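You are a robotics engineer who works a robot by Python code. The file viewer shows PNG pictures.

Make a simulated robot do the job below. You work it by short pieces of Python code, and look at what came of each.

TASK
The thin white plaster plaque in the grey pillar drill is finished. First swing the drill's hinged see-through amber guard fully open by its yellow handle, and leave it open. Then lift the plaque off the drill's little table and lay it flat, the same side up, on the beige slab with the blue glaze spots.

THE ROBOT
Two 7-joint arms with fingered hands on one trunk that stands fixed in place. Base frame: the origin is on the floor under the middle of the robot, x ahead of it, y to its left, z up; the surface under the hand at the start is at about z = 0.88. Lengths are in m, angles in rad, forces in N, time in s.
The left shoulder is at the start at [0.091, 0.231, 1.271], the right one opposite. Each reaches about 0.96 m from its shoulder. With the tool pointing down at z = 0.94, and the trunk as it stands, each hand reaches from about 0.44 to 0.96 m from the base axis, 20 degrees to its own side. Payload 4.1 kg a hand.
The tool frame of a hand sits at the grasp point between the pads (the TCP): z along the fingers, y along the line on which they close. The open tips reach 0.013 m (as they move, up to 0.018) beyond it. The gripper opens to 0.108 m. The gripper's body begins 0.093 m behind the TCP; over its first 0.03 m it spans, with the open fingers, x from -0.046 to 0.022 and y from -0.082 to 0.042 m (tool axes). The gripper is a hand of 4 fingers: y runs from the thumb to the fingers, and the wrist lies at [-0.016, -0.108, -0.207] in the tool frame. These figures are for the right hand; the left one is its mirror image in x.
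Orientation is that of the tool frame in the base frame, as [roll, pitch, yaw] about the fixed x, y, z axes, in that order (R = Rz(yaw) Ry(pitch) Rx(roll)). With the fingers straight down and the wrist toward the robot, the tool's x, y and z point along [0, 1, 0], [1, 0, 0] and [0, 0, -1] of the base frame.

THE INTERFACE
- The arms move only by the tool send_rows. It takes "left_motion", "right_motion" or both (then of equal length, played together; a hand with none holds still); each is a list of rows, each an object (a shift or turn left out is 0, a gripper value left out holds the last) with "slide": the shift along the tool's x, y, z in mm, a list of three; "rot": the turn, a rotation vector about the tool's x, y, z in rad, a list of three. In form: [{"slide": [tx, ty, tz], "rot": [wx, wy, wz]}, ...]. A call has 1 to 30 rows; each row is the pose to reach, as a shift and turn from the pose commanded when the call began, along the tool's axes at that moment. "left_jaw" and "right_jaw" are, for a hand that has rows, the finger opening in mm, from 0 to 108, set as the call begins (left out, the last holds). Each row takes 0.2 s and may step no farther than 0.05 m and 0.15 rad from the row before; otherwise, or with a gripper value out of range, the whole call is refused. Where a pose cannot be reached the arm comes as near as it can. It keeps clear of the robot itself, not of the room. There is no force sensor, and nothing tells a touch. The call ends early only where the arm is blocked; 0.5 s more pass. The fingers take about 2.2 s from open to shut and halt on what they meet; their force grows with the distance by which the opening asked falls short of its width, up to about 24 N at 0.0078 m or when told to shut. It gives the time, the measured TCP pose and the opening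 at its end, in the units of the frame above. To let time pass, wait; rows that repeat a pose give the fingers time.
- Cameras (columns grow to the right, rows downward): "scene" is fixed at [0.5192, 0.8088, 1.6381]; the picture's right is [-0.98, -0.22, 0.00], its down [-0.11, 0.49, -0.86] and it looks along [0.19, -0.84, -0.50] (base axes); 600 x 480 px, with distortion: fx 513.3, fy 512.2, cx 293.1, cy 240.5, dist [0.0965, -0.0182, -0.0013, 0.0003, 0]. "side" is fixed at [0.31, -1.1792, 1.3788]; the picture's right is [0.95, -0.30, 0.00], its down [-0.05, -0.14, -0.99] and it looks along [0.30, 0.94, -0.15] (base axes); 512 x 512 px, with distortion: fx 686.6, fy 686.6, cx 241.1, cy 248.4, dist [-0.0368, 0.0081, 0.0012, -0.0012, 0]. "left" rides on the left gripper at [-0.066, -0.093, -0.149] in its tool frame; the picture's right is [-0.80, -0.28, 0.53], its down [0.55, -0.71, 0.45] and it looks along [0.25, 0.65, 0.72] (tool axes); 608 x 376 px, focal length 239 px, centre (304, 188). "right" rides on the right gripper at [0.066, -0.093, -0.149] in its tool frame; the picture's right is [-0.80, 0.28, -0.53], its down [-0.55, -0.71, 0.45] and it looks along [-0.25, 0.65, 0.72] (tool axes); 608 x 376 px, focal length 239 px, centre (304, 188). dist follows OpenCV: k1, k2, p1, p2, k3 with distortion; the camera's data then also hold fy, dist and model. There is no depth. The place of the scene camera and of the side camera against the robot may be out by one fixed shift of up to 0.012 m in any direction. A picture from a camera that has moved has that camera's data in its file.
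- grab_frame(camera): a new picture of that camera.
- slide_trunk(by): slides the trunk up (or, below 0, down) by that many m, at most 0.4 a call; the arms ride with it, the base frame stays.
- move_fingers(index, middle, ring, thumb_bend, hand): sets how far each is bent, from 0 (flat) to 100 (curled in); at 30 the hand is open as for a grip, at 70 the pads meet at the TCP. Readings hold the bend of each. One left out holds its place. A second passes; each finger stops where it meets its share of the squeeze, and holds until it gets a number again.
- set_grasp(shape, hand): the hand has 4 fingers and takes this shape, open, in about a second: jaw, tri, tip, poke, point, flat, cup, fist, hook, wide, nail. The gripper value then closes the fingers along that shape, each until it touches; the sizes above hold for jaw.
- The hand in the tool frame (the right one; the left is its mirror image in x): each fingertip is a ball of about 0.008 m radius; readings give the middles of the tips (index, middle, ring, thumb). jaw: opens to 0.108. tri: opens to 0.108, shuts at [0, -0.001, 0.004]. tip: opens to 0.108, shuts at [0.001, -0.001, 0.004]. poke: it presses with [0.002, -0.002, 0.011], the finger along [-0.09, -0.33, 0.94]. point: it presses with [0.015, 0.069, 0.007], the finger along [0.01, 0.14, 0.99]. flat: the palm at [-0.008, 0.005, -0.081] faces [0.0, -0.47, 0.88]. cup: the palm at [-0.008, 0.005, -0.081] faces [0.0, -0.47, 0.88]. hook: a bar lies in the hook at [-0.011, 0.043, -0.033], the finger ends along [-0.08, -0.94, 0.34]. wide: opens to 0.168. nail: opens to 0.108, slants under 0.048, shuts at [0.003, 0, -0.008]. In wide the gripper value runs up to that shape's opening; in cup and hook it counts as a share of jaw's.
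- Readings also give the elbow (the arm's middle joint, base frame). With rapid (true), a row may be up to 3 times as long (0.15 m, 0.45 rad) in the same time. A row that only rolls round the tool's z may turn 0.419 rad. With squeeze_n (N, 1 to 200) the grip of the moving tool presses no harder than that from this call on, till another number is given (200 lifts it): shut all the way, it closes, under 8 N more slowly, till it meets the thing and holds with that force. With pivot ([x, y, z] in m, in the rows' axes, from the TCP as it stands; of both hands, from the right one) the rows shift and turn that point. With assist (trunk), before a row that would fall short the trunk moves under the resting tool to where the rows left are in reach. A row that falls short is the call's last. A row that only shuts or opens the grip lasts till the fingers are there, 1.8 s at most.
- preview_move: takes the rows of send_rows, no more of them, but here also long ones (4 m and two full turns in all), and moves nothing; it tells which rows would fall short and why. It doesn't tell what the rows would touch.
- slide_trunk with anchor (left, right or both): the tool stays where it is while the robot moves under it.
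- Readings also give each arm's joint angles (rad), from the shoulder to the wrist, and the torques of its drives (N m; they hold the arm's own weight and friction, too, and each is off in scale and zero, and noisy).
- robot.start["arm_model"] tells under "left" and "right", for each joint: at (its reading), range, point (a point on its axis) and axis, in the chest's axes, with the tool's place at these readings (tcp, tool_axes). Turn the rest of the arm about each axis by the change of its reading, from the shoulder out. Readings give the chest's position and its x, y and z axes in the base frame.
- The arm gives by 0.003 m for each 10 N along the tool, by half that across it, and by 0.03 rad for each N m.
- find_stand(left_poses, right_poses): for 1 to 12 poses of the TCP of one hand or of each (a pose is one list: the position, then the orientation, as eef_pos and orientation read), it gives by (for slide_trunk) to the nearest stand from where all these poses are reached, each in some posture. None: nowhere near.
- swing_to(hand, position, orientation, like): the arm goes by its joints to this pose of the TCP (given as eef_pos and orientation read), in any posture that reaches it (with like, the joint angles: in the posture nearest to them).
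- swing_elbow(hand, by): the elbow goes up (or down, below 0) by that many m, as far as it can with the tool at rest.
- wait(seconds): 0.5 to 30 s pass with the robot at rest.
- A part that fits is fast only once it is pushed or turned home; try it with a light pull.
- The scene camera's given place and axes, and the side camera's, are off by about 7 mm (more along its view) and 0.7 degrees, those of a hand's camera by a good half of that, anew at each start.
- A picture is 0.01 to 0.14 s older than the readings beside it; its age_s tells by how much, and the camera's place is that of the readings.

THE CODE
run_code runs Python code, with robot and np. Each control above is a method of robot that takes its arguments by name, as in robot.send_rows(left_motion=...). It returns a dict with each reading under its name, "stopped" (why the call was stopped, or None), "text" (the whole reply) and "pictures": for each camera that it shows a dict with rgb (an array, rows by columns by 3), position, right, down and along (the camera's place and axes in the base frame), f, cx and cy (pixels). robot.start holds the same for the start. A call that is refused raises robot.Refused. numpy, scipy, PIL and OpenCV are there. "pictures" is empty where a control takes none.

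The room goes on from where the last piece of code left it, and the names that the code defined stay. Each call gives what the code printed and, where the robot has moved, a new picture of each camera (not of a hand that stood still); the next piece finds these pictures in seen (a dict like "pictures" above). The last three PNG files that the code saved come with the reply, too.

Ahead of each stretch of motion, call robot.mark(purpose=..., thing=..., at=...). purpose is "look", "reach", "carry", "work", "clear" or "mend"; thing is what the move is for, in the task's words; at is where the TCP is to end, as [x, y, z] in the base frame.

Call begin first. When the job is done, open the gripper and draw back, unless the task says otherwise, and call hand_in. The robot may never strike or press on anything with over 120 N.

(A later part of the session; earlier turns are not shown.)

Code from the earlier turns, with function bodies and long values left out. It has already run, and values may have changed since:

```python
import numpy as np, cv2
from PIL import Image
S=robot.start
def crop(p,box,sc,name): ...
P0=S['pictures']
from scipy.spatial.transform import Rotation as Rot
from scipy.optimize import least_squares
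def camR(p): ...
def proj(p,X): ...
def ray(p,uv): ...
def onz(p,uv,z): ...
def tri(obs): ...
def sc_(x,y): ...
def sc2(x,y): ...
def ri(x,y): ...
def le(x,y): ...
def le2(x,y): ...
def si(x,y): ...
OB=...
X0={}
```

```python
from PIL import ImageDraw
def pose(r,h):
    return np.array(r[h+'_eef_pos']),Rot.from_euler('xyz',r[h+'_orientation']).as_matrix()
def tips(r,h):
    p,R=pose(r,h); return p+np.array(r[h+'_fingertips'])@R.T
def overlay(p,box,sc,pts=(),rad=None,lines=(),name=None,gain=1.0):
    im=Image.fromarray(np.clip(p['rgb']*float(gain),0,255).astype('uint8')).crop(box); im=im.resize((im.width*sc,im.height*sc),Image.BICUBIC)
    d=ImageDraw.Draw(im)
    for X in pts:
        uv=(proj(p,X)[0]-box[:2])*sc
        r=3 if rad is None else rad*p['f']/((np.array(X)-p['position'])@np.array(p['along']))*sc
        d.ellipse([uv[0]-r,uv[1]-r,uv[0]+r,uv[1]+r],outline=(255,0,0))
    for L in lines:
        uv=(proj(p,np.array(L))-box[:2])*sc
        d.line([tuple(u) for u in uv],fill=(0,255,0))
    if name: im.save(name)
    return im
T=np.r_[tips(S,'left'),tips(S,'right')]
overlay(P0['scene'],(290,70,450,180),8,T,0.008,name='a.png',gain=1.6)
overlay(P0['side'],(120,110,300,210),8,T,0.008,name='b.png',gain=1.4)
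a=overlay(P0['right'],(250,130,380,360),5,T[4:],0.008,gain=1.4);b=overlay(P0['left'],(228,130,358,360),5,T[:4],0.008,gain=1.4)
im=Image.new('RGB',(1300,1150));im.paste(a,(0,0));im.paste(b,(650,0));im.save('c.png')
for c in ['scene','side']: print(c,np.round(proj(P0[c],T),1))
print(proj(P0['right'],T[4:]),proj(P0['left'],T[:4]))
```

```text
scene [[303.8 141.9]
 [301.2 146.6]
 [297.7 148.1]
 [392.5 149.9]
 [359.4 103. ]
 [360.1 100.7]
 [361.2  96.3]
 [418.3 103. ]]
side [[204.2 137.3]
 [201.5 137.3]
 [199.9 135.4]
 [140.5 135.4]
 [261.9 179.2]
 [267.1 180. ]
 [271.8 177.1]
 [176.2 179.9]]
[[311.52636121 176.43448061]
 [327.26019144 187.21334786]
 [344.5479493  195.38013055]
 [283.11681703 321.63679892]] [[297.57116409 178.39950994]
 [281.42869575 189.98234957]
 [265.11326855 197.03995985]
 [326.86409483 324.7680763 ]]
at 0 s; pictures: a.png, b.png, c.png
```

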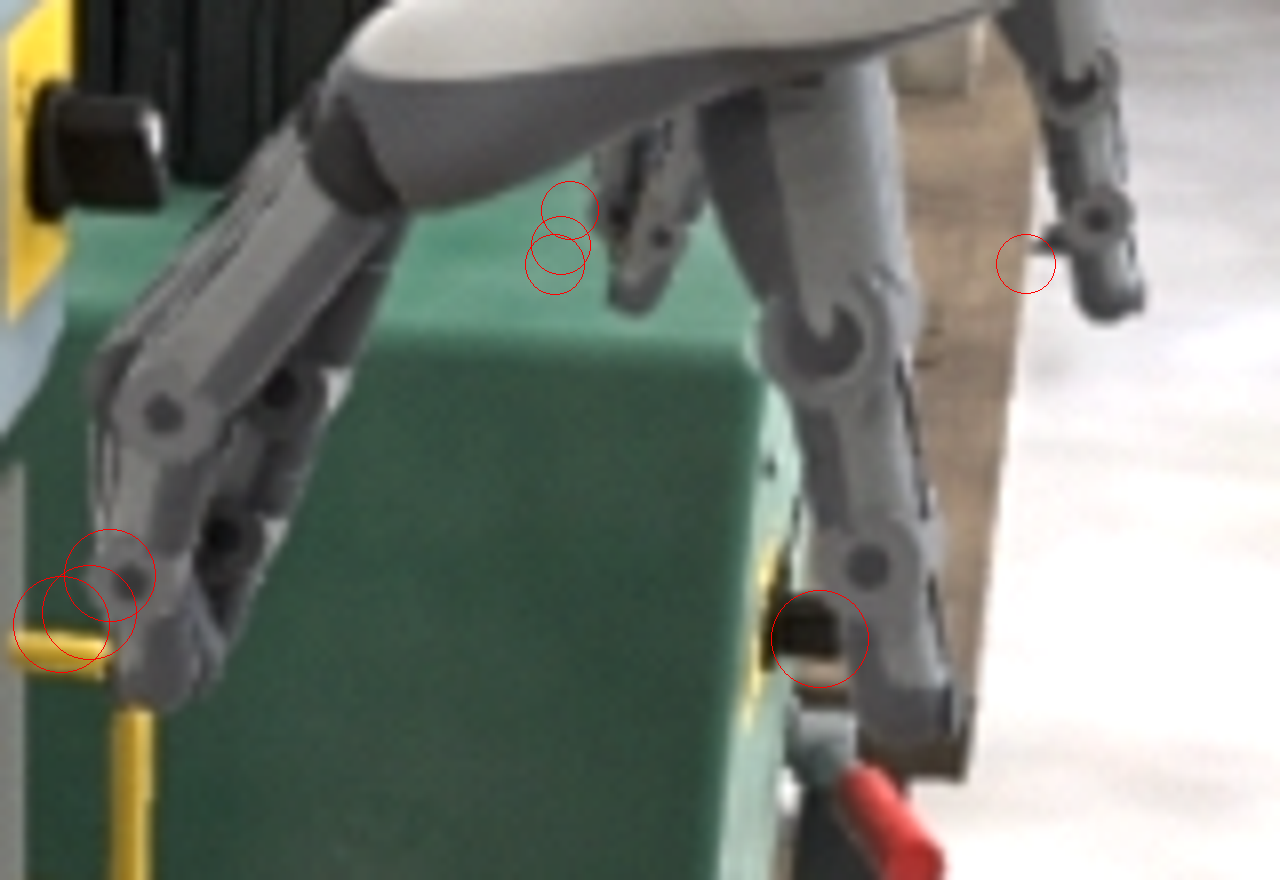

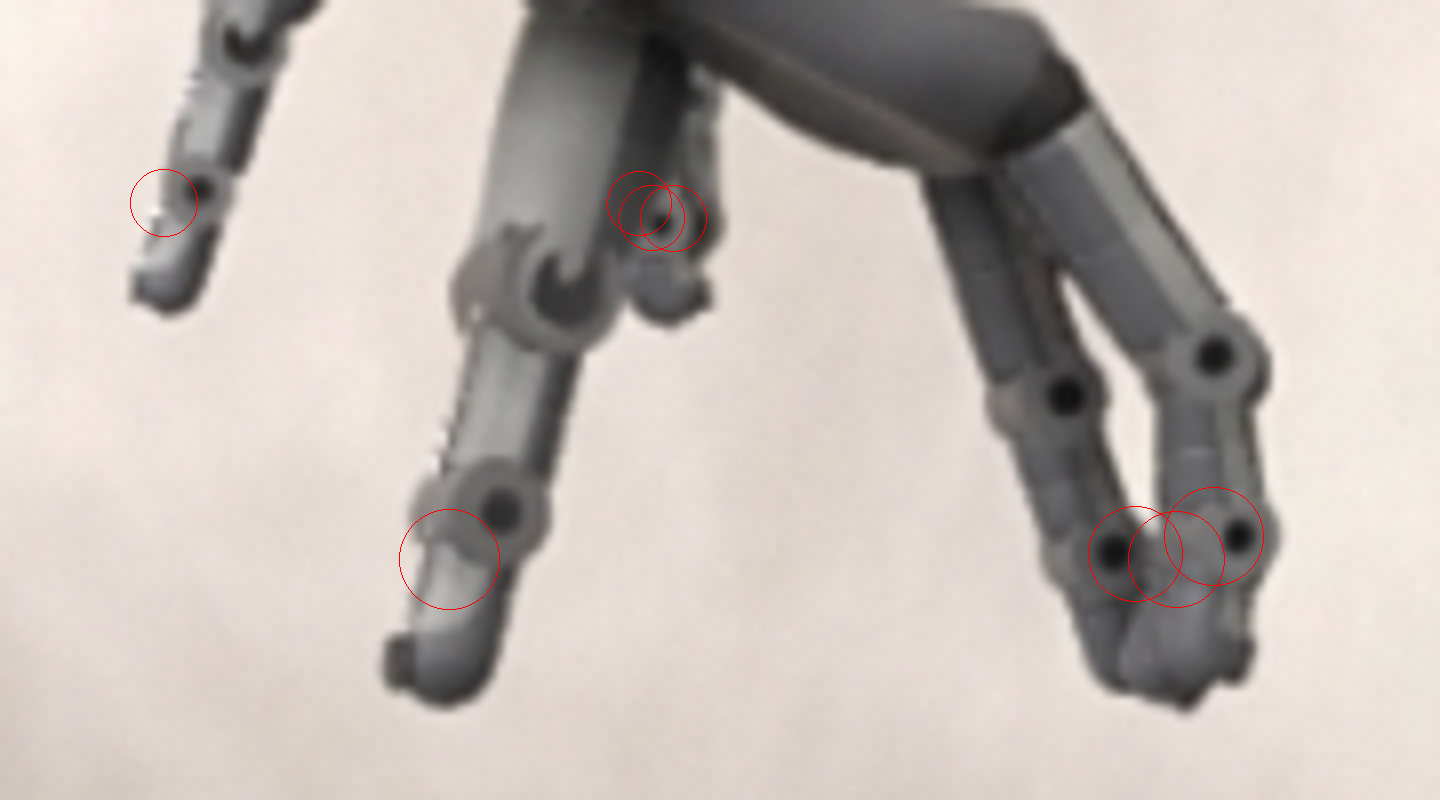

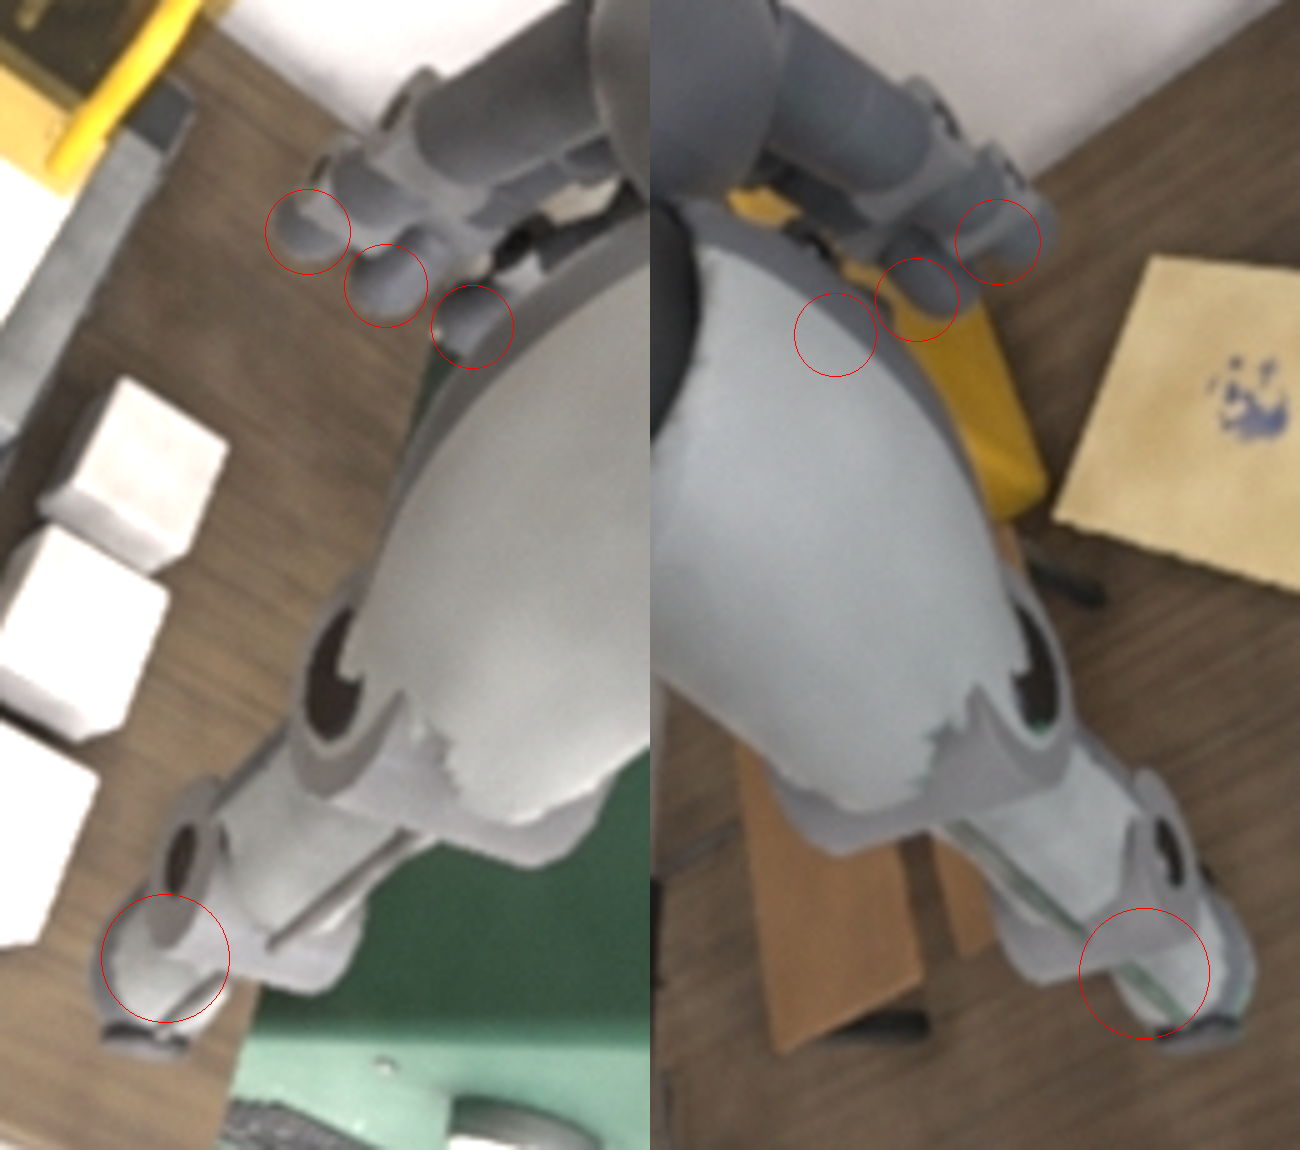

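```python
def ri2(x,y): return ('right',(x/6,y/6))
def si2(x,y): return ('side',(120+x/5,190+y/5))
def sc3(x,y): return ('scene',(60+x/3,y/3))
OB['slA']+= [ri2(833,668)]; OB['slB']+=[ri2(750,268)]; OB['slC']+=[ri2(108,128)]; OB['slD']+=[ri2(131,617)]
OB['gFLt']=[sc_(650,228),ri(432,234),si(392,194)]
OB['gFLb']=[sc_(655,612),le(467,580),si(385,620),ri(302,555)]
OB['gFRb']=[sc_(716,508),ri(493,681),le(688,443),si(525,700)]
OB['hTop']=[sc_(708,257),le(858,35),si(514,351)]
OB['swBR']=[ri(744,297),si(473,45)]
OB['swBL']=[ri(563,136),sc_(706,52),si(396,38)]
OB['wtFR']=[si2(325,648),sc2(1108,580)]
OB['wtBR']=[si2(722,620),sc2(604,481)]
OB['lever']=[si2(88,154),sc2(1327,442)]
OB['baseFL']=[sc_(780,1030),ri(60,757),le(472,987)]
OB['baseFR']=[sc_(862,775),ri(402,955),le(1012,692)]
OB['blk1']=[sc_(976,662),ri(573,991)]
TO=[('scene',T[3],(290+902/8,70+700/8)),('scene',T[7],(290+1107/8,70+292/8)),('scene',T[4],(290+635/8,70+287/8)),('scene',T[2],(290+160/8,70+665/8)),
('side',T[3],(120+168/8,110+283/8)),('side',T[7],(120+448/8,110+660/8)),('side',T[1],(120+668/8,110+292/8)),('side',T[5],(120+1175/8,110+665/8)),
('right',T[4],(250+307/5,130+228/5)),('right',T[5],(250+388/5,130+283/5)),('right',T[6],(250+475/5,130+322/5)),('right',T[7],(250+158/5,130+965/5)),
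('left',T[0],(228+368/5,130+228/5)),('left',T[1],(228+290/5,130+282/5)),('left',T[3],(228+538/5,130+965/5))]
def adj(p,x):
    # x: shift & turn in the camera's own axes
    q=dict(p); R=camR(p); q['position']=np.array(p['position'])+R.T@x[:3]
    R2=Rot.from_rotvec(x[3:]).as_matrix().T@R
    q['right'],q['down'],q['along']=R2; return q
cams=['scene','side','left','right']
use=[k for k in OB if k not in('blk1',)]
def res(v,show=False):
    C={c:adj(P0[c],v[6*i:6*i+6]) for i,c in enumerate(cams)}
    Xs=dict(zip(use,v[24:].reshape(-1,3)))
    r=[]
    for k in use:
        e=[proj(C[c],Xs[k])[0]-uv for c,uv in OB[k]]
        if show: print(k,np.round(Xs[k],4),np.round(e,1).tolist())
        r+=list(np.ravel(e)/0.7)
    for c,X,uv in TO:
        e=proj(C[c],X)[0]-uv; r+=list(e/1.0)
        if show: print(c,np.round(e,1))
    for i,c in enumerate(cams):
        s=(0.010,0.012) if i<2 else (0.003,0.007)
        r+=list(v[6*i:6*i+3]/s[0])+list(v[6*i+3:6*i+6]/s[1])
    for g in (['plFL','plFR','plBL','plBR'],['slA','slB','slC','slD'],['tabFL','tabFR','tabBL'],['gFLb','gFRb'],['gFLt','gFRt'],['wtFR','wtBR']):
        for k in g[1:]: r.append((Xs[k][2]-Xs[g[0]][2])/0.001)
    for a,b in (('gFLb','gFLt'),('gFRb','gFRt'),('hTop','hBot')): r+=list((Xs[a]-Xs[b])[:2]/0.001)
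    return np.array(r)
v0=np.r_[np.zeros(24),np.ravel([tri([(P0[c],uv) for c,uv in OB[k]])[0] for k in use])]
sol=least_squares(res,v0,loss='soft_l1');res(sol.x,True)
CAL={c:sol.x[6*i:6*i+6] for i,c in enumerate(cams)};print(CAL)
X1=dict(zip(use,sol.x[24:].reshape(-1,3)))
```

```text
plFL [ 0.7251 -0.1666  1.0306] [[0.5, 0.2], [0.3, -0.6], [0.1, 0.7], [0.4, 0.2]]
plFR [ 0.7257 -0.2952  1.0305] [[-0.0, -0.1], [1.5, 1.5], [-0.4, 0.3], [-0.1, -0.4]]
plBL [ 0.8932 -0.1673  1.0306] [[0.2, -0.1], [0.4, 0.1], [-0.3, 0.4]]
plBR [ 0.8934 -0.298   1.0303] [[0.3, -1.0], [-0.3, 0.1]]
hTop [ 0.7855 -0.2694  1.2304] [[-0.1, 0.1], [-0.0, -0.5], [-0.4, 0.4]]
hBot [ 0.7853 -0.2696  1.1503] [[-0.0, 0.5], [0.0, 0.0], [-0.5, 0.3], [6.1, -10.3]]
gFLb [ 0.7846 -0.1673  1.0997] [[0.1, 0.5], [0.9, -0.1], [0.8, 1.3], [-3.7, -2.6]]
gFLt [ 0.7847 -0.1672  1.2806] [[0.2, -0.1], [-1.2, 0.5], [1.4, -0.2]]
gFRb [ 0.788  -0.2819  1.0988] [[-1.5, -0.3], [-1.6, -0.6], [19.4, -13.6], [-0.4, 0.2]]
gFRt [ 0.7876 -0.2824  1.2801] [[-1.2, -0.4], [-1.2, 0.3], [0.1, -0.9]]
rodb [ 0.8588 -0.1648  1.15  ] [[0.5, 0.2], [-0.2, -0.2], [0.1, -0.0]]
bit [ 0.8394 -0.2312  1.1177] [[0.1, -0.0], [-0.0, -0.1], [0.0, 0.0]]
tabFL [ 0.7394 -0.1324  0.9999] [[-0.1, 0.0], [0.3, -0.1], [0.1, 0.4]]
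tabFR [ 0.7403 -0.3282  0.9996] [[0.2, -0.0], [-0.1, -0.1]]
tabBL [ 0.9379 -0.133   1.0001] [[-0.1, 0.3], [0.2, -0.0]]
slA [0.8801 0.0407 0.8968] [[-0.1, -0.3], [-0.7, 0.2], [-0.0, 0.8]]
slB [1.0472 0.2097 0.8966] [[-0.3, -0.4], [0.2, 0.3], [-0.3, 0.1]]
slD [0.7379 0.1788 0.8971] [[-0.7, -0.6], [-0.3, 0.3], [-0.1, 0.4]]
slC [0.9075 0.3492 0.8967] [[0.2, 0.3], [-0.9, 0.0], [0.7, -0.8]]
swBR [ 0.7692 -0.2635  1.3457] [[-0.2, 0.1], [0.1, -0.2]]
swBL [ 0.7693 -0.194   1.3455] [[0.1, 0.2], [-0.7, 0.3], [-0.4, -0.4]]
wtFR [0.6593 0.3373 0.9984] [[0.5, -0.0], [0.2, 0.1]]
wtBR [0.8558 0.339  0.9984] [[0.5, -0.4], [0.3, 0.2]]
lever [0.5693 0.4478 1.2206] [[-0.1, 0.0], [-0.1, -0.0]]
baseFL [ 0.7159 -0.1209  0.9142] [[-0.5, -0.2], [-0.2, 0.2], [0.1, 0.0]]
baseFR [ 0.7166 -0.3446  0.9173] [[0.6, 0.0], [0.0, 0.3], [-0.3, -0.3]]
scene [ 0.8 -1.6]
scene [0.4 0.5]
scene [0.4 0.8]
scene [-0.9  0.2]
side [ 0.4 -0.3]
side [0.6 0.5]
side [-1.4  0.5]
side [-0.1 -0.2]
right [ 0.5 -0.7]
right [ 0.1 -0.4]
right [0.1 0.4]
right [-0.   0.2]
left [0.8 0.7]
left [0.1 1.6]
left [-0.8 -0.8]
{'scene': array([-0.00490616, -0.00682497, -0.00508949, -0.0012377 , -0.01317637,
       -0.01054125]), 'side': array([ 0.00131203, -0.01272097, -0.00686046,  0.00411955, -0.00099878,
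       -0.00333531]), 'left': array([-0.00553142,  0.0023651 ,  0.00077378,  0.00196706,  0.00423778,
       -0.00186937]), 'right': array([-0.00213182,  0.00029792,  0.00412856, -0.00468274,  0.0094411 ,
       -0.01649986])}
at 0 s; pictures: none, as the robot has not moved
```

```python
AM=S['arm_model']
def fk(h,q,chest=None,full=False):
    m=AM[h]; R=np.eye(3); t=np.zeros(3); pts=[];axs=[]
    for i in range(7):
        p=np.array(m['point'][i]); a=np.array(m['axis'][i]); a=a/np.linalg.norm(a)
        pts.append(R@p+t); axs.append(R@a)
        Ri=Rot.from_rotvec(a*(q[i]-m['at'][i])).as_matrix()
        t=t+R@(p-Ri@p); R=R@Ri
    c=np.array(S['chest position']) if chest is None else np.array(chest); C=np.array(S['chest axes']).T
    P=c+C@(R@np.array(m['tcp'])+t); RR=C@R@np.array(m['tool_axes']).T
    if full: return P,RR,c+np.array(pts)@C.T,np.array(axs)@C.T
    return P,RR
for h in('left','right'):
    P,R,pts,axs=fk(h,S[h+'_joint angles'],full=True); print(h,P,S[h+'_eef_pos']); print(np.round(pts,3)); print(np.round((pts-P)@R,3)); print(np.round(axs@R,3))
    d=[]
    for q4 in np.linspace(0.035,1,20):
        q=np.array(AM[h]['at']);q[3]=q4
        _,_,pp,_=fk(h,q,full=True); d.append(np.linalg.norm(pp[5]-pp[1]))
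    print(np.round(d,3))
def cal(pics): return {c:adj(pics[c],CAL[c]) for c in pics}
C0=cal(P0)
P,R,pts,axs=fk('right',S['right_joint angles'],full=True)
off=np.array(S['right_eef_pos'])-P
overlay(C0['side'],(0,0,300,290),4,[pts[5]+off,pts[6]+off],0.05,[list(pts[3:]+off)],name='a.png',gain=1.3)
P,R,pts,axs=fk('left',S['left_joint angles'],full=True)
off=np.array(S['left_eef_pos'])-P
overlay(C0['scene'],(280,0,600,340),4,[pts[5]+off,pts[6]+off],0.05,[list(pts[3:]+off)],name='b.png',gain=1.5)
overlay(C0['side'],(280,345,380,425),12,name='c.png',gain=1.1)
```

```text
left [0.58772287 0.14309433 1.40273819] [0.593, 0.1424, 1.3996]
[[0.07  0.165 1.244]
 [0.091 0.23  1.272]
 [0.167 0.301 1.322]
 [0.356 0.44  1.453]
 [0.396 0.351 1.504]
 [0.479 0.159 1.61 ]
 [0.512 0.159 1.566]]
[[ 0.022 -0.518  0.158]
 [ 0.087 -0.497  0.13 ]
 [ 0.157 -0.421  0.08 ]
 [ 0.297 -0.232 -0.051]
 [ 0.207 -0.192 -0.101]
 [ 0.016 -0.108 -0.207]
 [ 0.016 -0.075 -0.163]]
[[-0.956  0.     0.295]
 [-0.278 -0.332 -0.901]
 [-0.613 -0.661  0.433]
 [-0.145  0.632  0.761]
 [ 0.94  -0.151  0.305]
 [-0.308 -0.76   0.573]
 [-0.    -0.602 -0.799]]
[0.718 0.721 0.723 0.725 0.727 0.728 0.728 0.728 0.728 0.727 0.725 0.723
 0.721 0.718 0.715 0.711 0.707 0.703 0.698 0.692]
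right [ 0.55333822 -0.30898955  1.34190125] [0.5591, -0.3098, 1.3381]
[[ 0.07  -0.166  1.244]
 [ 0.091 -0.234  1.261]
 [ 0.144 -0.334  1.28 ]
 [ 0.288 -0.554  1.345]
 [ 0.339 -0.481  1.409]
 [ 0.444 -0.325  1.548]
 [ 0.478 -0.325  1.505]]
[[ 0.143 -0.484  0.096]
 [ 0.075 -0.462  0.079]
 [-0.025 -0.409  0.061]
 [-0.245 -0.265 -0.004]
 [-0.172 -0.214 -0.068]
 [-0.016 -0.108 -0.207]
 [-0.016 -0.075 -0.163]]
[[-0.956  0.001 -0.295]
 [-0.288 -0.213  0.934]
 [-0.871  0.464 -0.163]
 [-0.204 -0.642 -0.739]
 [ 0.841  0.272 -0.468]
 [-0.51   0.687 -0.518]
 [-0.     0.602  0.799]]
[0.718 0.721 0.723 0.725 0.727 0.728 0.728 0.728 0.728 0.727 0.725 0.724
 0.721 0.718 0.715 0.712 0.707 0.703 0.698 0.692]
at 0 s; pictures: a.png, b.png, c.png
```

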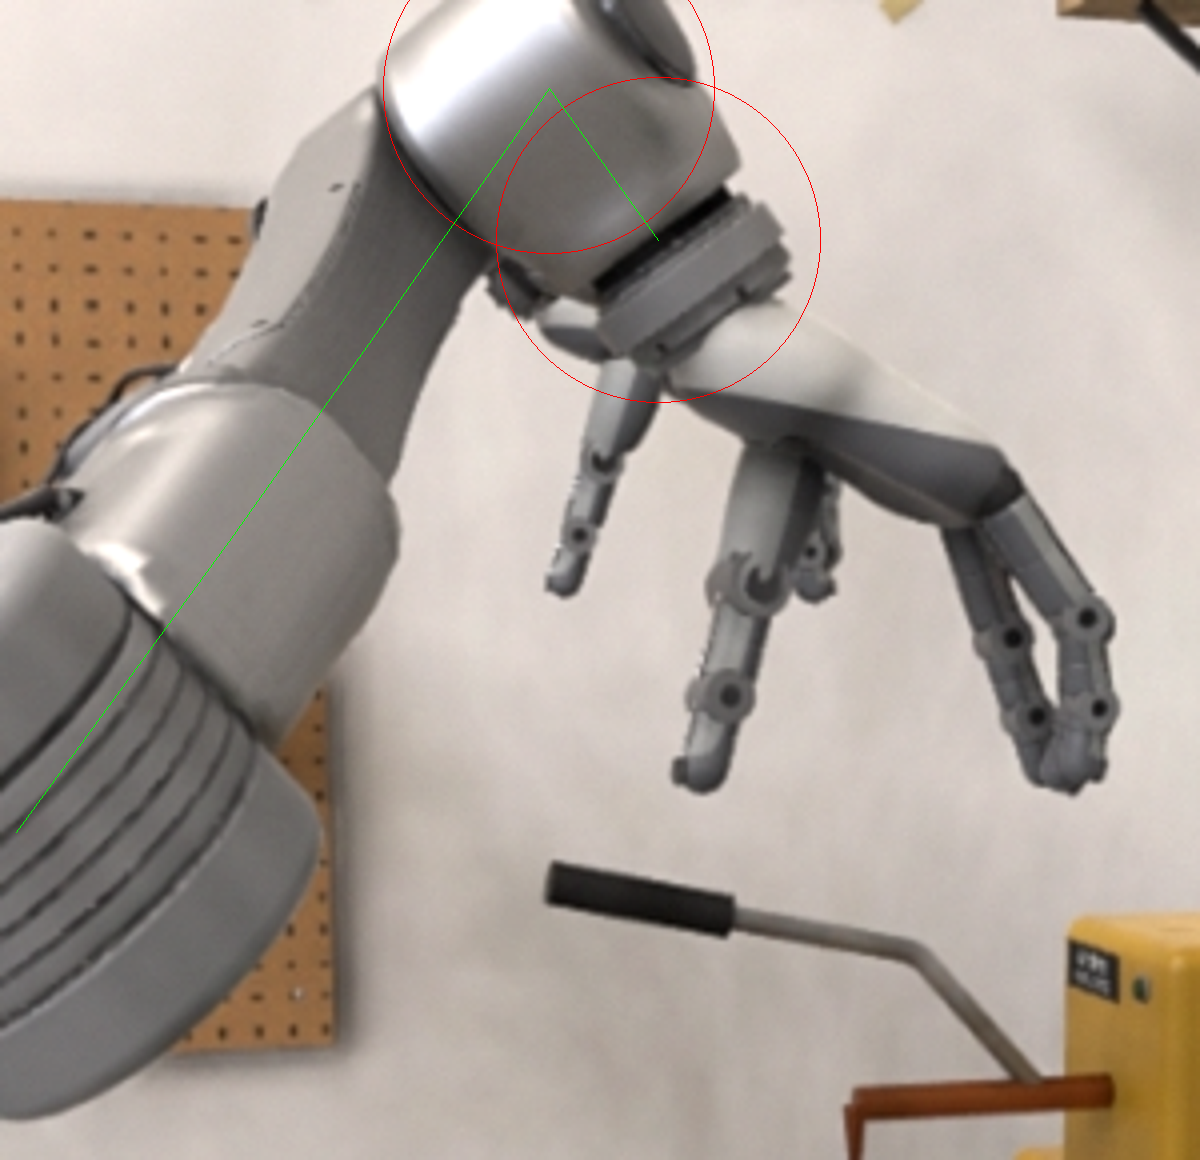

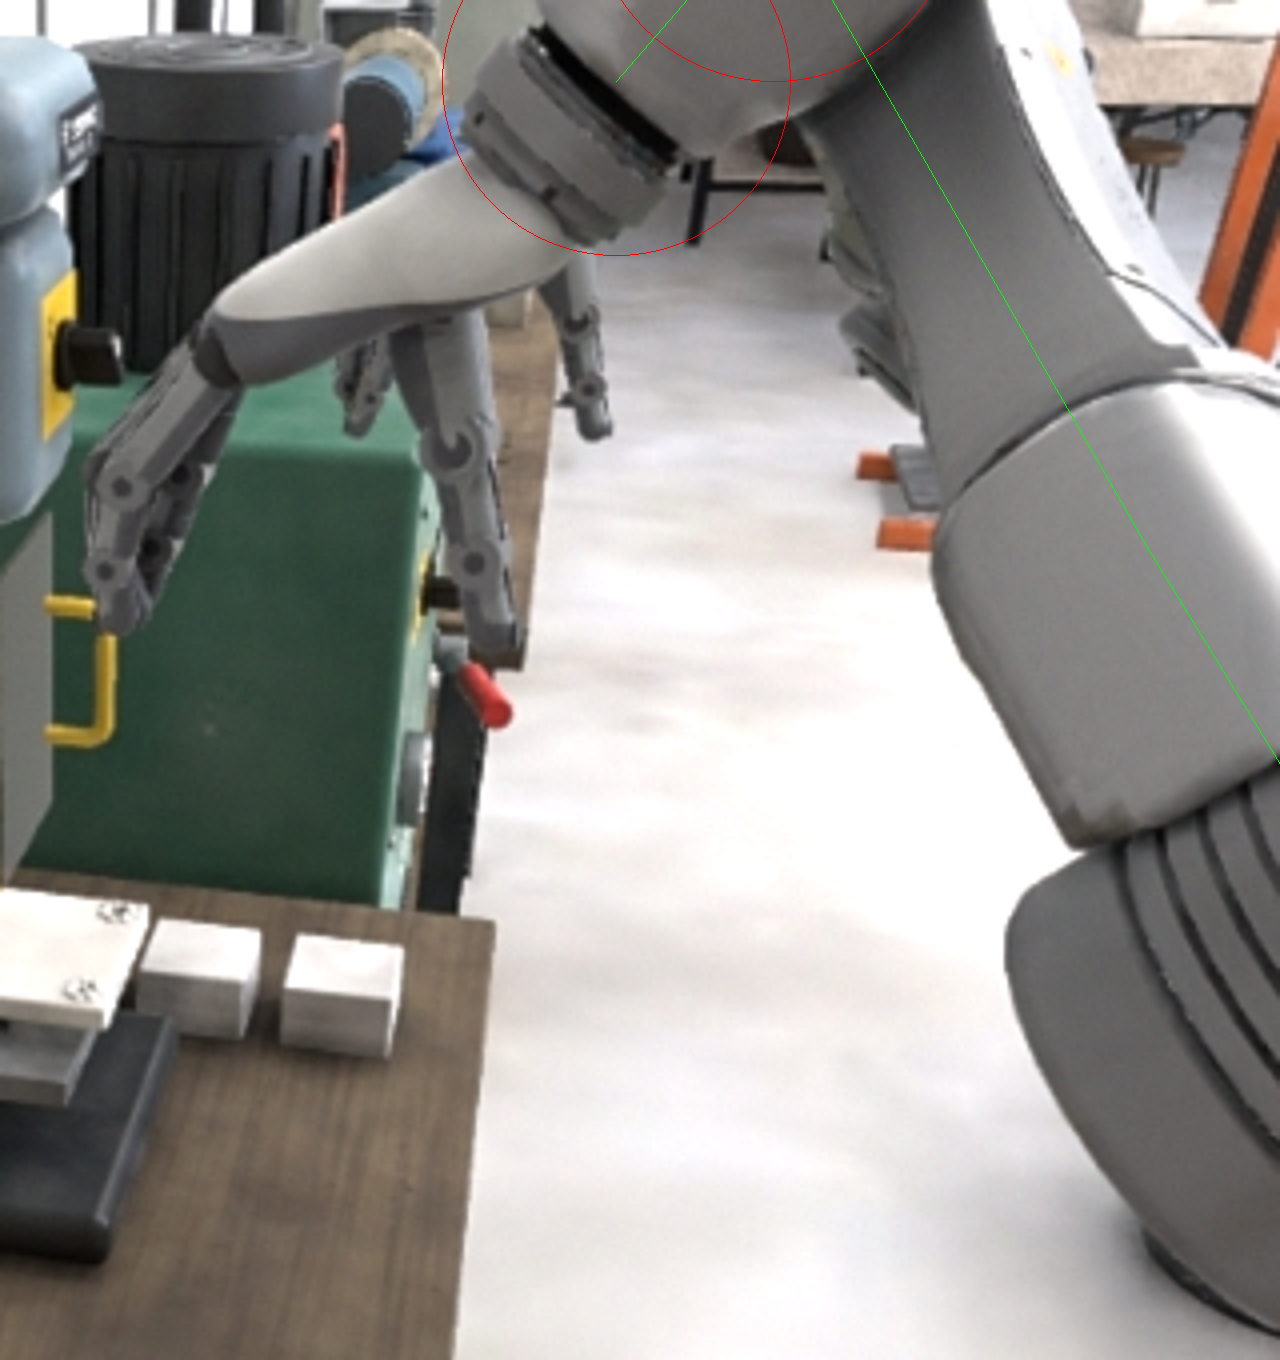

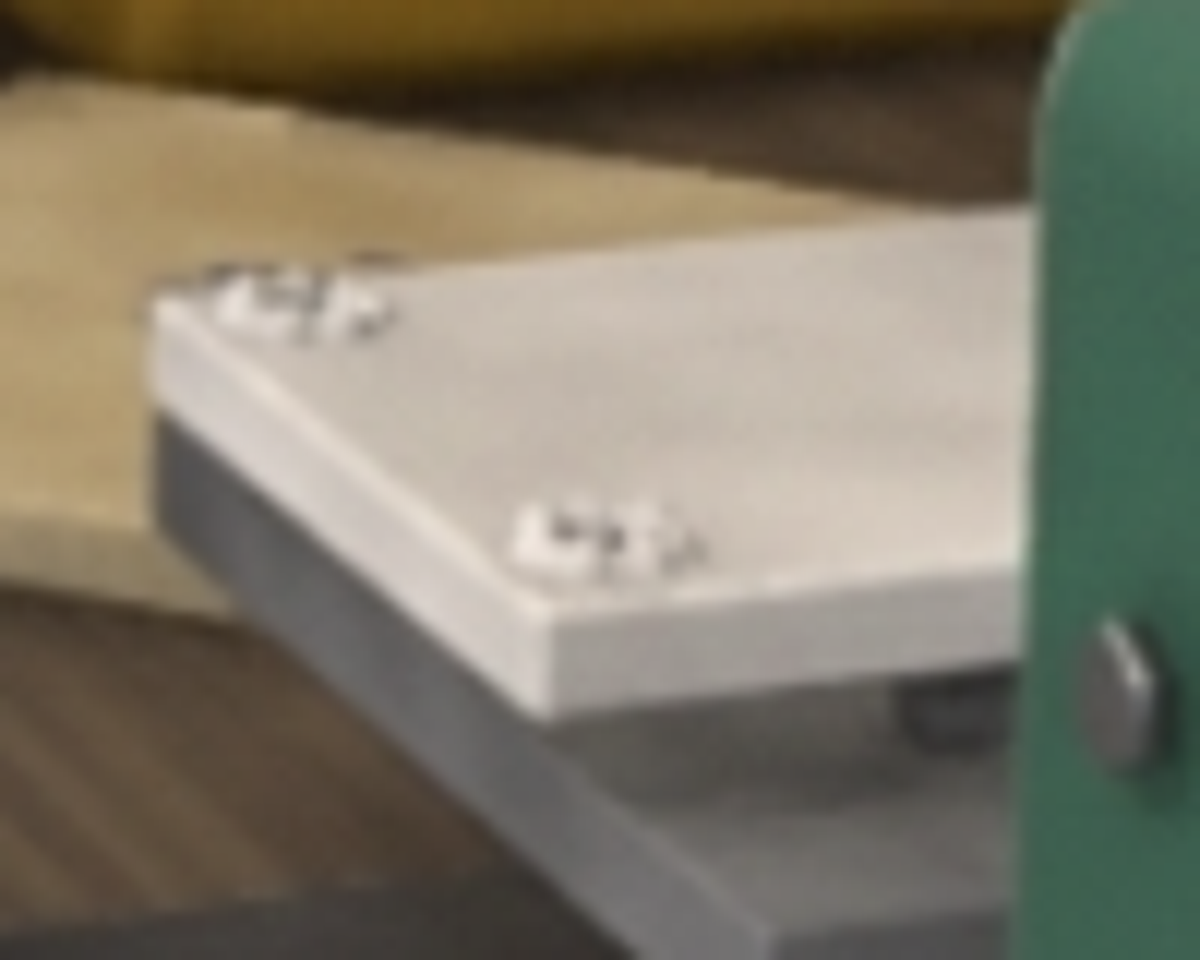

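```python
def Rz(d): return Rot.from_euler('z',d,degrees=True).as_matrix()
def Rpl(a,yaw=0):
    a=np.radians(a); z=np.array([np.sin(a),0,-np.cos(a)]); y=np.array([0,-1.,0]); return Rz(yaw)@np.c_[np.cross(y,z),y,z]
def eul(R): return Rot.from_matrix(R).as_euler('xyz').tolist()
def ik(h,P,R,q0,chest=None,w=0.003):
    rg=np.array(AM[h]['range'])
    def f(q):
        p,r=fk(h,q,chest); return np.r_[p-P,0.3*Rot.from_matrix(r@R.T).as_rotvec(),w*(q-q0)]
    s=least_squares(f,np.clip(q0,rg[:,0]+.021,rg[:,1]-.021),bounds=(rg[:,0]+.02,rg[:,1]-.02)); return s.x,np.linalg.norm(s.fun[:6])
for nm,uv in (('bot',(280+548/12,345+720/12)),('top',(280+548/12,345+612/12))):
    o,v=ray(C0['side'],uv); t=(X1['plFR'][1]-o[1])/v[1]; print(nm,o+t*v)
o,v=ray(C0['side'],(280+905/12,345+745/12)); print('spacer',o+v*(1.0-o[2])/v[2])
for uv in ((440,760),(660,786)): print('spacer',onz(C0['scene'],sc_(*uv)[1],1.0))
q0=np.array(S['left_joint angles'])
for a in (10,15,20,25,30,40):
  for x in (0.77,0.79,0.809):
    R=Rpl(a);P=np.array([x,-0.231,1.022])
    q,e=ik('left',P,R,q0)
    r=robot.find_stand(left_poses=[list(P)+eul(R)])
    print(a,x,round(e,4),np.round(q,2),r['text'][:150] if isinstance(r,dict) else r)
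```

```text
bot [ 0.72571614 -0.29516521  1.01629575]
top [ 0.7253638  -0.29516521  1.0303112 ]
spacer [ 0.78380941 -0.27844848  1.        ]
spacer [ 0.89525954 -0.1787906   1.        ]
spacer [ 0.7869217  -0.18106441  1.        ]
10 0.77 0.0166 [ 1.61 -0.12 -0.92  0.38  1.59 -1.04 -0.95] by: None
10 0.79 0.0309 [ 1.61 -0.11 -0.92  0.37  1.59 -1.02 -0.97] by: None
10 0.809 0.0446 [ 1.61 -0.1  -0.92  0.37  1.58 -1.   -0.98] by: None
15 0.77 0.0042 [ 1.61 -0.11 -0.98  0.41  1.59 -0.99 -0.95] by: None
15 0.79 0.0184 [ 1.61 -0.12 -0.96  0.38  1.58 -0.97 -0.98] by: None
15 0.809 0.0321 [ 1.61 -0.11 -0.96  0.37  1.58 -0.95 -1.  ] by: None
20 0.77 0.0005 [ 1.55  0.   -1.13  0.71  1.52 -0.88 -0.76] by: None
20 0.79 0.0061 [ 1.61 -0.12 -1.02  0.4   1.58 -0.91 -0.99] by: None
20 0.809 0.0198 [ 1.61 -0.12 -1.01  0.38  1.58 -0.89 -1.01] by: None
25 0.77 0.0003 [ 1.54  0.08 -1.25  0.89  1.44 -0.78 -0.61] by: None
25 0.79 0.0006 [ 1.56 -0.01 -1.16  0.66  1.51 -0.81 -0.8 ] by: None
25 0.809 0.0078 [ 1.61 -0.12 -1.06  0.39  1.57 -0.83 -1.02] by: None
30 0.77 0.0002 [ 1.55  0.13 -1.37  1.01  1.34 -0.67 -0.46] by: 0.0
30 0.79 0.0003 [ 1.54  0.07 -1.3   0.85  1.41 -0.7  -0.63] by: None
30 0.809 0.0008 [ 1.56 -0.03 -1.2   0.61  1.49 -0.73 -0.85] by: None
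40 0.77 0.0001 [ 1.59  0.2  -1.62  1.17  0.99 -0.48 -0.05] by: 0.0
40 0.79 0.0002 [ 1.59  0.16 -1.59  1.06  1.12 -0.46 -0.21] by: 0.0
40 0.809 0.0003 [ 1.58  0.11 -1.53  0.93  1.25 -0.48 -0.4 ] by: None
at 0 s; pictures: scene, side
```

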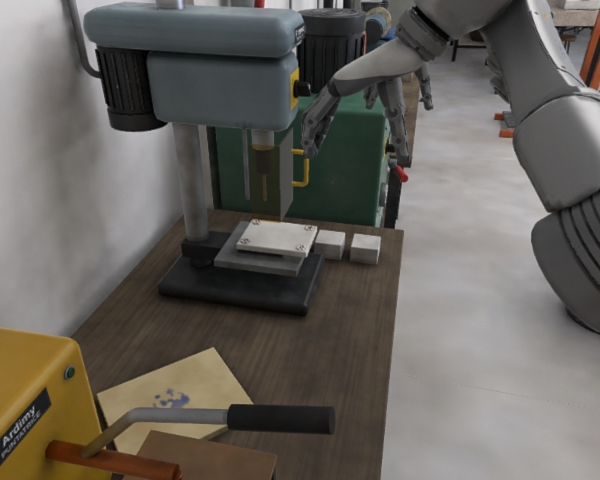

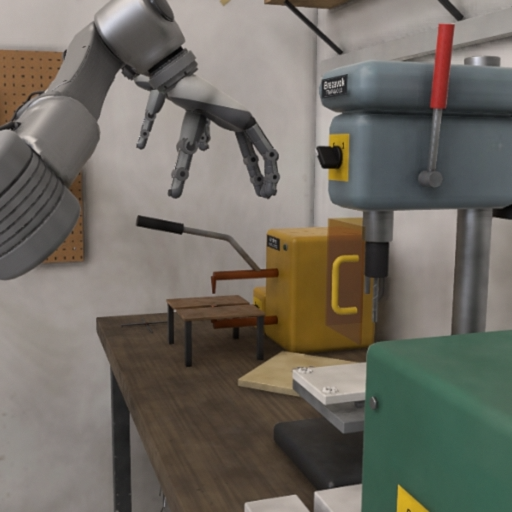

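```python
from scipy.spatial.transform import Slerp
def row(P0_,R0_,P,R):
    return {'slide':(R0_.T@(np.array(P)-P0_)*1000).tolist(),'rot':Rot.from_matrix(R0_.T@R).as_rotvec().tolist()}
CUR={h:pose(S,h) for h in('left','right')}
def prev(h,poses):
    r=robot.preview_move(**{h+'_motion':[row(*CUR[h],P,R) for P,R in poses]}); return r
for a,x in ((20,0.77),(25,0.77),(25,0.79),(30,0.79),(30,0.809),(35,0.809),(40,0.809),(45,0.809)):
    R=Rpl(a);P=np.array([x,-0.231,1.022])
    r=prev('left',[(np.array([0.6,0.0,1.15]),R),(P+[-0.1,0,0.03],R),(P,R)])
    print(a,x,r['text'][:600])
print(r.keys())
```

```text
20 0.77 every row is in reach
left fingertips at the last pose, as now bent (base frame): [[0.762, -0.291, 1.017], [0.78, -0.291, 1.023], [0.795, -0.292, 1.033], [0.776, -0.169, 1.024]]
25 0.77 every row is in reach
left fingertips at the last pose, as now bent (base frame): [[0.762, -0.291, 1.016], [0.78, -0.291, 1.024], [0.794, -0.292, 1.036], [0.776, -0.169, 1.025]]
25 0.79 every row is in reach
left fingertips at the last pose, as now bent (base frame): [[0.782, -0.291, 1.016], [0.8, -0.291, 1.024], [0.814, -0.292, 1.036], [0.796, -0.169, 1.025]]
30 0.79 every row is in reach
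left fingertips at the last pose, as now bent (base frame): [[0.783, -0.291, 1.016], [0.8, -0.291, 1.025], [0.813, -0.292, 1.038], [0.796, -0.169, 1.025]]
30 0.809 every row is in reach
left fingertips at the last pose, as now bent (base frame): [[0.802, -0.291, 1.016], [0.819, -0.291, 1.025], [0.832, -0.292, 1.038], [0.815, -0.169, 1.025]]
35 0.809 every row is in reach
left fingertips at the last pose, as now bent (base frame): [[0.803, -0.291, 1.015], [0.818, -0.291, 1.026], [0.831, -0.292, 1.04], [0.815, -0.169, 1.026]]
40 0.809 every row is in reach
left fingertips at the last pose, as now bent (base frame): [[0.804, -0.291, 1.015], [0.818, -0.291, 1.027], [0.829, -0.292, 1.042], [0.814, -0.169, 1.026]]
45 0.809 every row is in reach
left fingertips at the last pose, as now bent (base frame): [[0.804, -0.291, 1.014], [0.818, -0.291, 1.028], [0.828, -0.292, 1.043], [0.814, -0.169, 1.027]]
dict_keys(['stopped', 'text', 'every row is in reach', 'left fingertips at the last pose, as now bent (base frame)', 'pictures'])
at 0 s; pictures: scene, side
```

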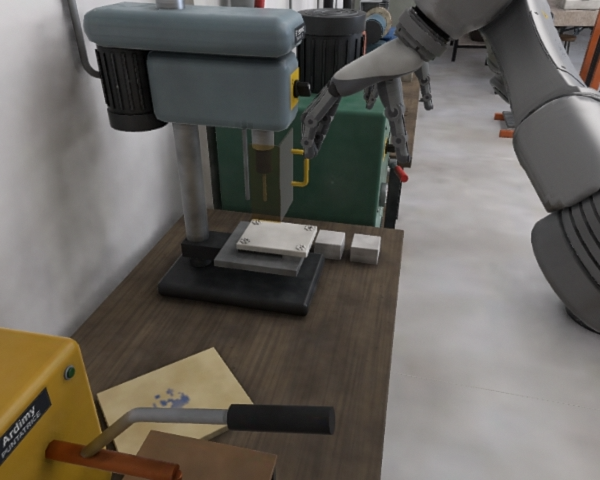

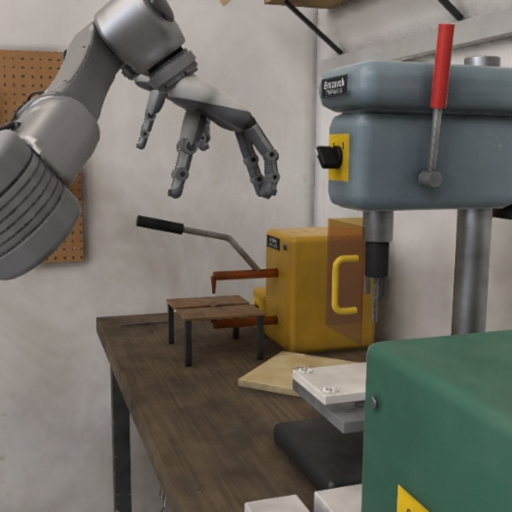

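```python
def vline(obs):
    A=[];b=[]
    for p,uv in obs:
        o,v=ray(p,uv); n=np.array([-v[1],v[0]]);n/=np.linalg.norm(n);A.append(n);b.append(n@o[:2])
    x=np.linalg.lstsq(np.array(A),np.array(b),rcond=None)[0]; return x,np.array(A)@x-b
print(vline([(C0[c],uv) for c,uv in (si(421,460),sc_(783,350),le(958,170),ri(540,580))]))
HINGE=np.array([0.8588,-0.1648,0]); BAR=np.array([0.7455,-0.2697,1.1805])
def Rh(psi): return Rz(psi)@np.c_[[0,0,1.],[0,-1.,0],[1.,0,0]]
def barpos(th): return HINGE+Rz(-th)@(BAR-HINGE)
from scipy.interpolate import CubicSpline, PchipInterpolator
def path(wps,vmax=0.04,wmax=0.12,n=None):
    # smooth path through waypoints, eased at both ends
    Ps=np.array([w[0] for w in wps]); R0=wps[0][1]
    rv=np.array([Rot.from_matrix(R0.T@w[1]).as_rotvec() for w in wps])
    d=[max(np.linalg.norm(Ps[i+1]-Ps[i])/vmax,Rot.from_matrix(wps[i][1].T@wps[i+1][1]).magnitude()/wmax,1e-3) for i in range(len(wps)-1)]
    s=np.r_[0,np.cumsum(d)]
    f=PchipInterpolator(s,np.c_[Ps,rv]); u=np.linspace(0,s[-1],600); Y=f(u)
    RR=Rot.from_rotvec(Y[:,3:])
    dl=np.maximum(np.linalg.norm(np.diff(Y[:,:3],axis=0),axis=1)/vmax,(RR[:-1].inv()*RR[1:]).magnitude()/wmax)
    L=np.r_[0,np.cumsum(dl)]
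    if n is None: n=int(np.ceil(L[-1]+1.6))
    w=np.ones(n)
    if n>=5: w[0]=w[-1]=0.4; w[1]=w[-2]=0.8
    t=np.interp(np.cumsum(w)/w.sum()*L[-1],L,u); Y=f(t)
    return [(y[:3],R0@Rot.from_rotvec(y[3:]).as_matrix()) for y in Y]
def sim(h,poses,q,chest=None,every=2):
    for i,(P,R) in enumerate(poses):
        q,e=ik(h,P-[0.005,0,-0.003],R,q,chest)
        _,_,pts,_=fk(h,q,chest,True)
        if i%every==0 or i==len(poses)-1: print(i,np.round(P,3),'e',round(e,4),'elb',np.round(pts[3],2),'wr',np.round(pts[5],2),np.round(q,2))
    return q
R1=Rh(22); PRE=BAR-0.055*R1[:,2]
p0,r0=CUR['left']
Rm=Slerp([0,1],Rot.from_matrix([r0,R1]))
W=[(p0,r0),(np.array([0.63,-0.06,1.235]),Rm(0.6).as_matrix()),(np.array([0.665,-0.25,1.185]),Rm(0.93).as_matrix()),(PRE,R1)]
A1=path(W,0.042,0.135);print(len(A1))
q=sim('left',A1,np.array(S['left_joint angles']))
def psi_of(th): return np.interp(th,[0,80,95,110,125],[22,-52,-59,-57,-48])
SW=[(barpos(t),Rh(psi_of(t))) for t in range(0,126,8)]
q=sim('left',SW,q)
print(prev('left',A1)['text']); print(prev('left',A1[2::3]+SW)['text'])
```

```text
(array([ 0.74937472, -0.26819164]), array([ 9.92225079e-05, -8.39484278e-05,  2.26222591e-04, -1.56875925e-04]))
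17
0 [0.594 0.137 1.39 ] e 0.0 elb [0.36 0.44 1.45] wr [0.48 0.15 1.6 ] [ 1.91  1.08 -1.04  1.95  1.54 -1.72  1.25]
2 [0.599 0.108 1.35 ] e 0.0 elb [0.38 0.42 1.44] wr [0.46 0.1  1.54] [ 1.88  1.02 -1.12  2.08  1.35 -1.7   1.23]
4 [0.607 0.066 1.31 ] e 0.0 elb [0.41 0.38 1.43] wr [0.44 0.04 1.48] [ 1.88  0.9  -1.25  2.16  1.13 -1.7   1.21]
6 [0.616 0.017 1.275] e 0.0 elb [0.43 0.33 1.42] wr [ 0.43 -0.01  1.42] [ 1.89  0.75 -1.4   2.16  0.9  -1.72  1.16]
8 [ 0.626 -0.039  1.245] e 0.0 elb [0.45 0.27 1.42] wr [ 0.42 -0.07  1.36] [ 1.91  0.59 -1.55  2.1   0.71 -1.71  1.1 ]
10 [ 0.636 -0.102  1.219] e 0.0 elb [0.45 0.2  1.41] wr [ 0.41 -0.12  1.31] [ 1.94  0.41 -1.7   1.98  0.56 -1.67  1.02]
12 [ 0.647 -0.178  1.199] e 0.0 elb [0.44 0.13 1.39] wr [ 0.41 -0.19  1.26] [ 1.98  0.21 -1.81  1.78  0.46 -1.58  0.92]
14 [ 0.666 -0.253  1.185] e 0.0 elb [0.42 0.06 1.37] wr [ 0.43 -0.24  1.22] [ 2.    0.03 -1.92  1.52  0.4  -1.43  0.81]
16 [ 0.695 -0.29   1.18 ] e 0.0 elb [0.41 0.03 1.35] wr [ 0.46 -0.27  1.2 ] [ 1.99 -0.07 -1.99  1.31  0.36 -1.28  0.74]
0 [ 0.746 -0.27   1.18 ] e 0.0 elb [0.42 0.05 1.34] wr [ 0.51 -0.25  1.2 ] [ 1.95 -0.03 -2.04  1.21  0.32 -1.16  0.74]
2 [ 0.721 -0.234  1.181] e 0.0 elb [0.45 0.13 1.37] wr [ 0.5  -0.15  1.2 ] [ 1.95  0.21 -2.05  1.52 -0.02 -1.08  0.89]
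4 [ 0.707 -0.194  1.18 ] e 0.0 elb [0.46 0.22 1.38] wr [ 0.51 -0.06  1.2 ] [ 1.89  0.43 -2.05  1.64 -0.44 -0.88  1.05]
6 [ 0.705 -0.151  1.18 ] e 0.0001 elb [0.46 0.3  1.37] wr [0.55 0.03 1.2 ] [ 1.81  0.62 -1.98  1.58 -1.06 -0.6   1.46]
8 [ 0.715 -0.109  1.18 ] e 0.0 elb [0.44 0.3  1.41] wr [0.61 0.1  1.2 ] [ 1.93  0.64 -2.17  1.42 -1.69 -0.78  2.19]
10 [ 0.736 -0.071  1.18 ] e 0.0 elb [0.45 0.28 1.4 ] wr [0.69 0.16 1.2 ] [ 1.91  0.59 -2.28  1.12 -2.   -1.14  2.57]
12 [ 0.766 -0.041  1.18 ] e 0.0 elb [0.46 0.27 1.36] wr [0.75 0.19 1.2 ] [ 1.82  0.52 -2.29  0.81 -2.12 -1.38  2.76]
14 [ 0.804 -0.02   1.18 ] e 0.0 elb [0.47 0.26 1.33] wr [0.77 0.21 1.2 ] [ 1.75  0.49 -2.28  0.61 -2.13 -1.41  2.86]
15 [ 0.825 -0.014  1.18 ] e 0.0 elb [0.47 0.26 1.33] wr [0.77 0.21 1.2 ] [ 1.75  0.49 -2.28  0.6  -2.11 -1.34  2.86]
every row is in reach
left fingertips at the last pose, as now bent (base frame): [[0.72, -0.344, 1.173], [0.72, -0.344, 1.192], [0.716, -0.347, 1.21], [0.672, -0.232, 1.189]]
every row is in reach
left fingertips at the last pose, as now bent (base frame): [[0.778, -0.055, 1.173], [0.778, -0.055, 1.192], [0.775, -0.052, 1.21], [0.872, 0.024, 1.189]]
at 0 s; pictures: scene, side
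```

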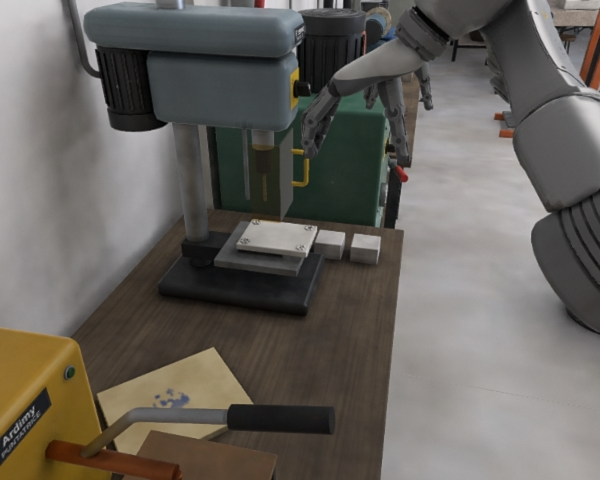

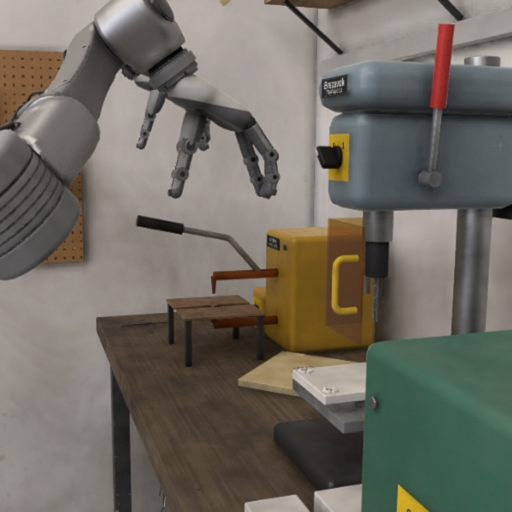

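```python
BAR=np.array([0.7494,-0.2682,1.1805])
CMD={h:pose(S,h) for h in('left','right')}
LOG=[]
def go(h,poses,jaw=None,**kw):
    global last
    a={h+'_motion':[row(*CMD[h],P,R) for P,R in poses]}
    if jaw is not None: a[h+'_jaw']=jaw
    r=robot.send_rows(**a,**kw); last=r; LOG.append(r)
    if r['stopped'] is None: CMD[h]=(np.array(poses[-1][0]),poses[-1][1])
    else: print('STOPPED',r['stopped'],r['text']); CMD[h]=pose(r,h)
    CUR[h]=CMD[h]; show(r,h); return r
def show(r,h='left'):
    p,R=pose(r,h)
    print('t',r['clock'],'pos',p,'err mm',np.round((p-CMD[h][0])*1000,1),'rot err',np.round(Rot.from_matrix(R@CMD[h][1].T).as_rotvec(),3),'gap',r[h+'_finger_gap'])
    print(' tips',r[h+'_fingertips'],'bend',r[h+'_bend']); print(' q',r[h+'_joint angles'],'tau',r[h+'_joint torques'],'elb',r[h+'_elbow'],'chest',r['chest position'])
PRE=BAR-0.05*R1[:,2]
W[-1]=(PRE,R1); A1=path(W,0.042,0.135)
robot.mark(purpose='reach',thing="the guard's yellow handle",at=PRE.tolist())
r=go('left',A1,jaw=48)
```

```text
t 4.6 pos [ 0.7031 -0.2837  1.1782] err mm [ 0.1  3.2 -2.3] rot err [-0.001 -0.002  0.   ] gap 0.0481
 tips [[-0.0086, 0.0319, 0.0044], [0.0101, 0.0322, 0.0041], [0.0268, 0.0314, -0.0008], [0.0032, -0.0327, 0.0033]] bend [52.0, 52.0, 52.0, 52.0]
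 q [1.909, -0.037, -1.929, 1.3, 0.269, -1.299, 0.67] tau [23.79, 12.55, 8.79, -3.5, -0.62, -0.77, -0.13] elb [0.4285, 0.05, 1.334] chest [0.0061, -0.0036, 1.2475]
at 5 s; pictures: scene, left, side
```

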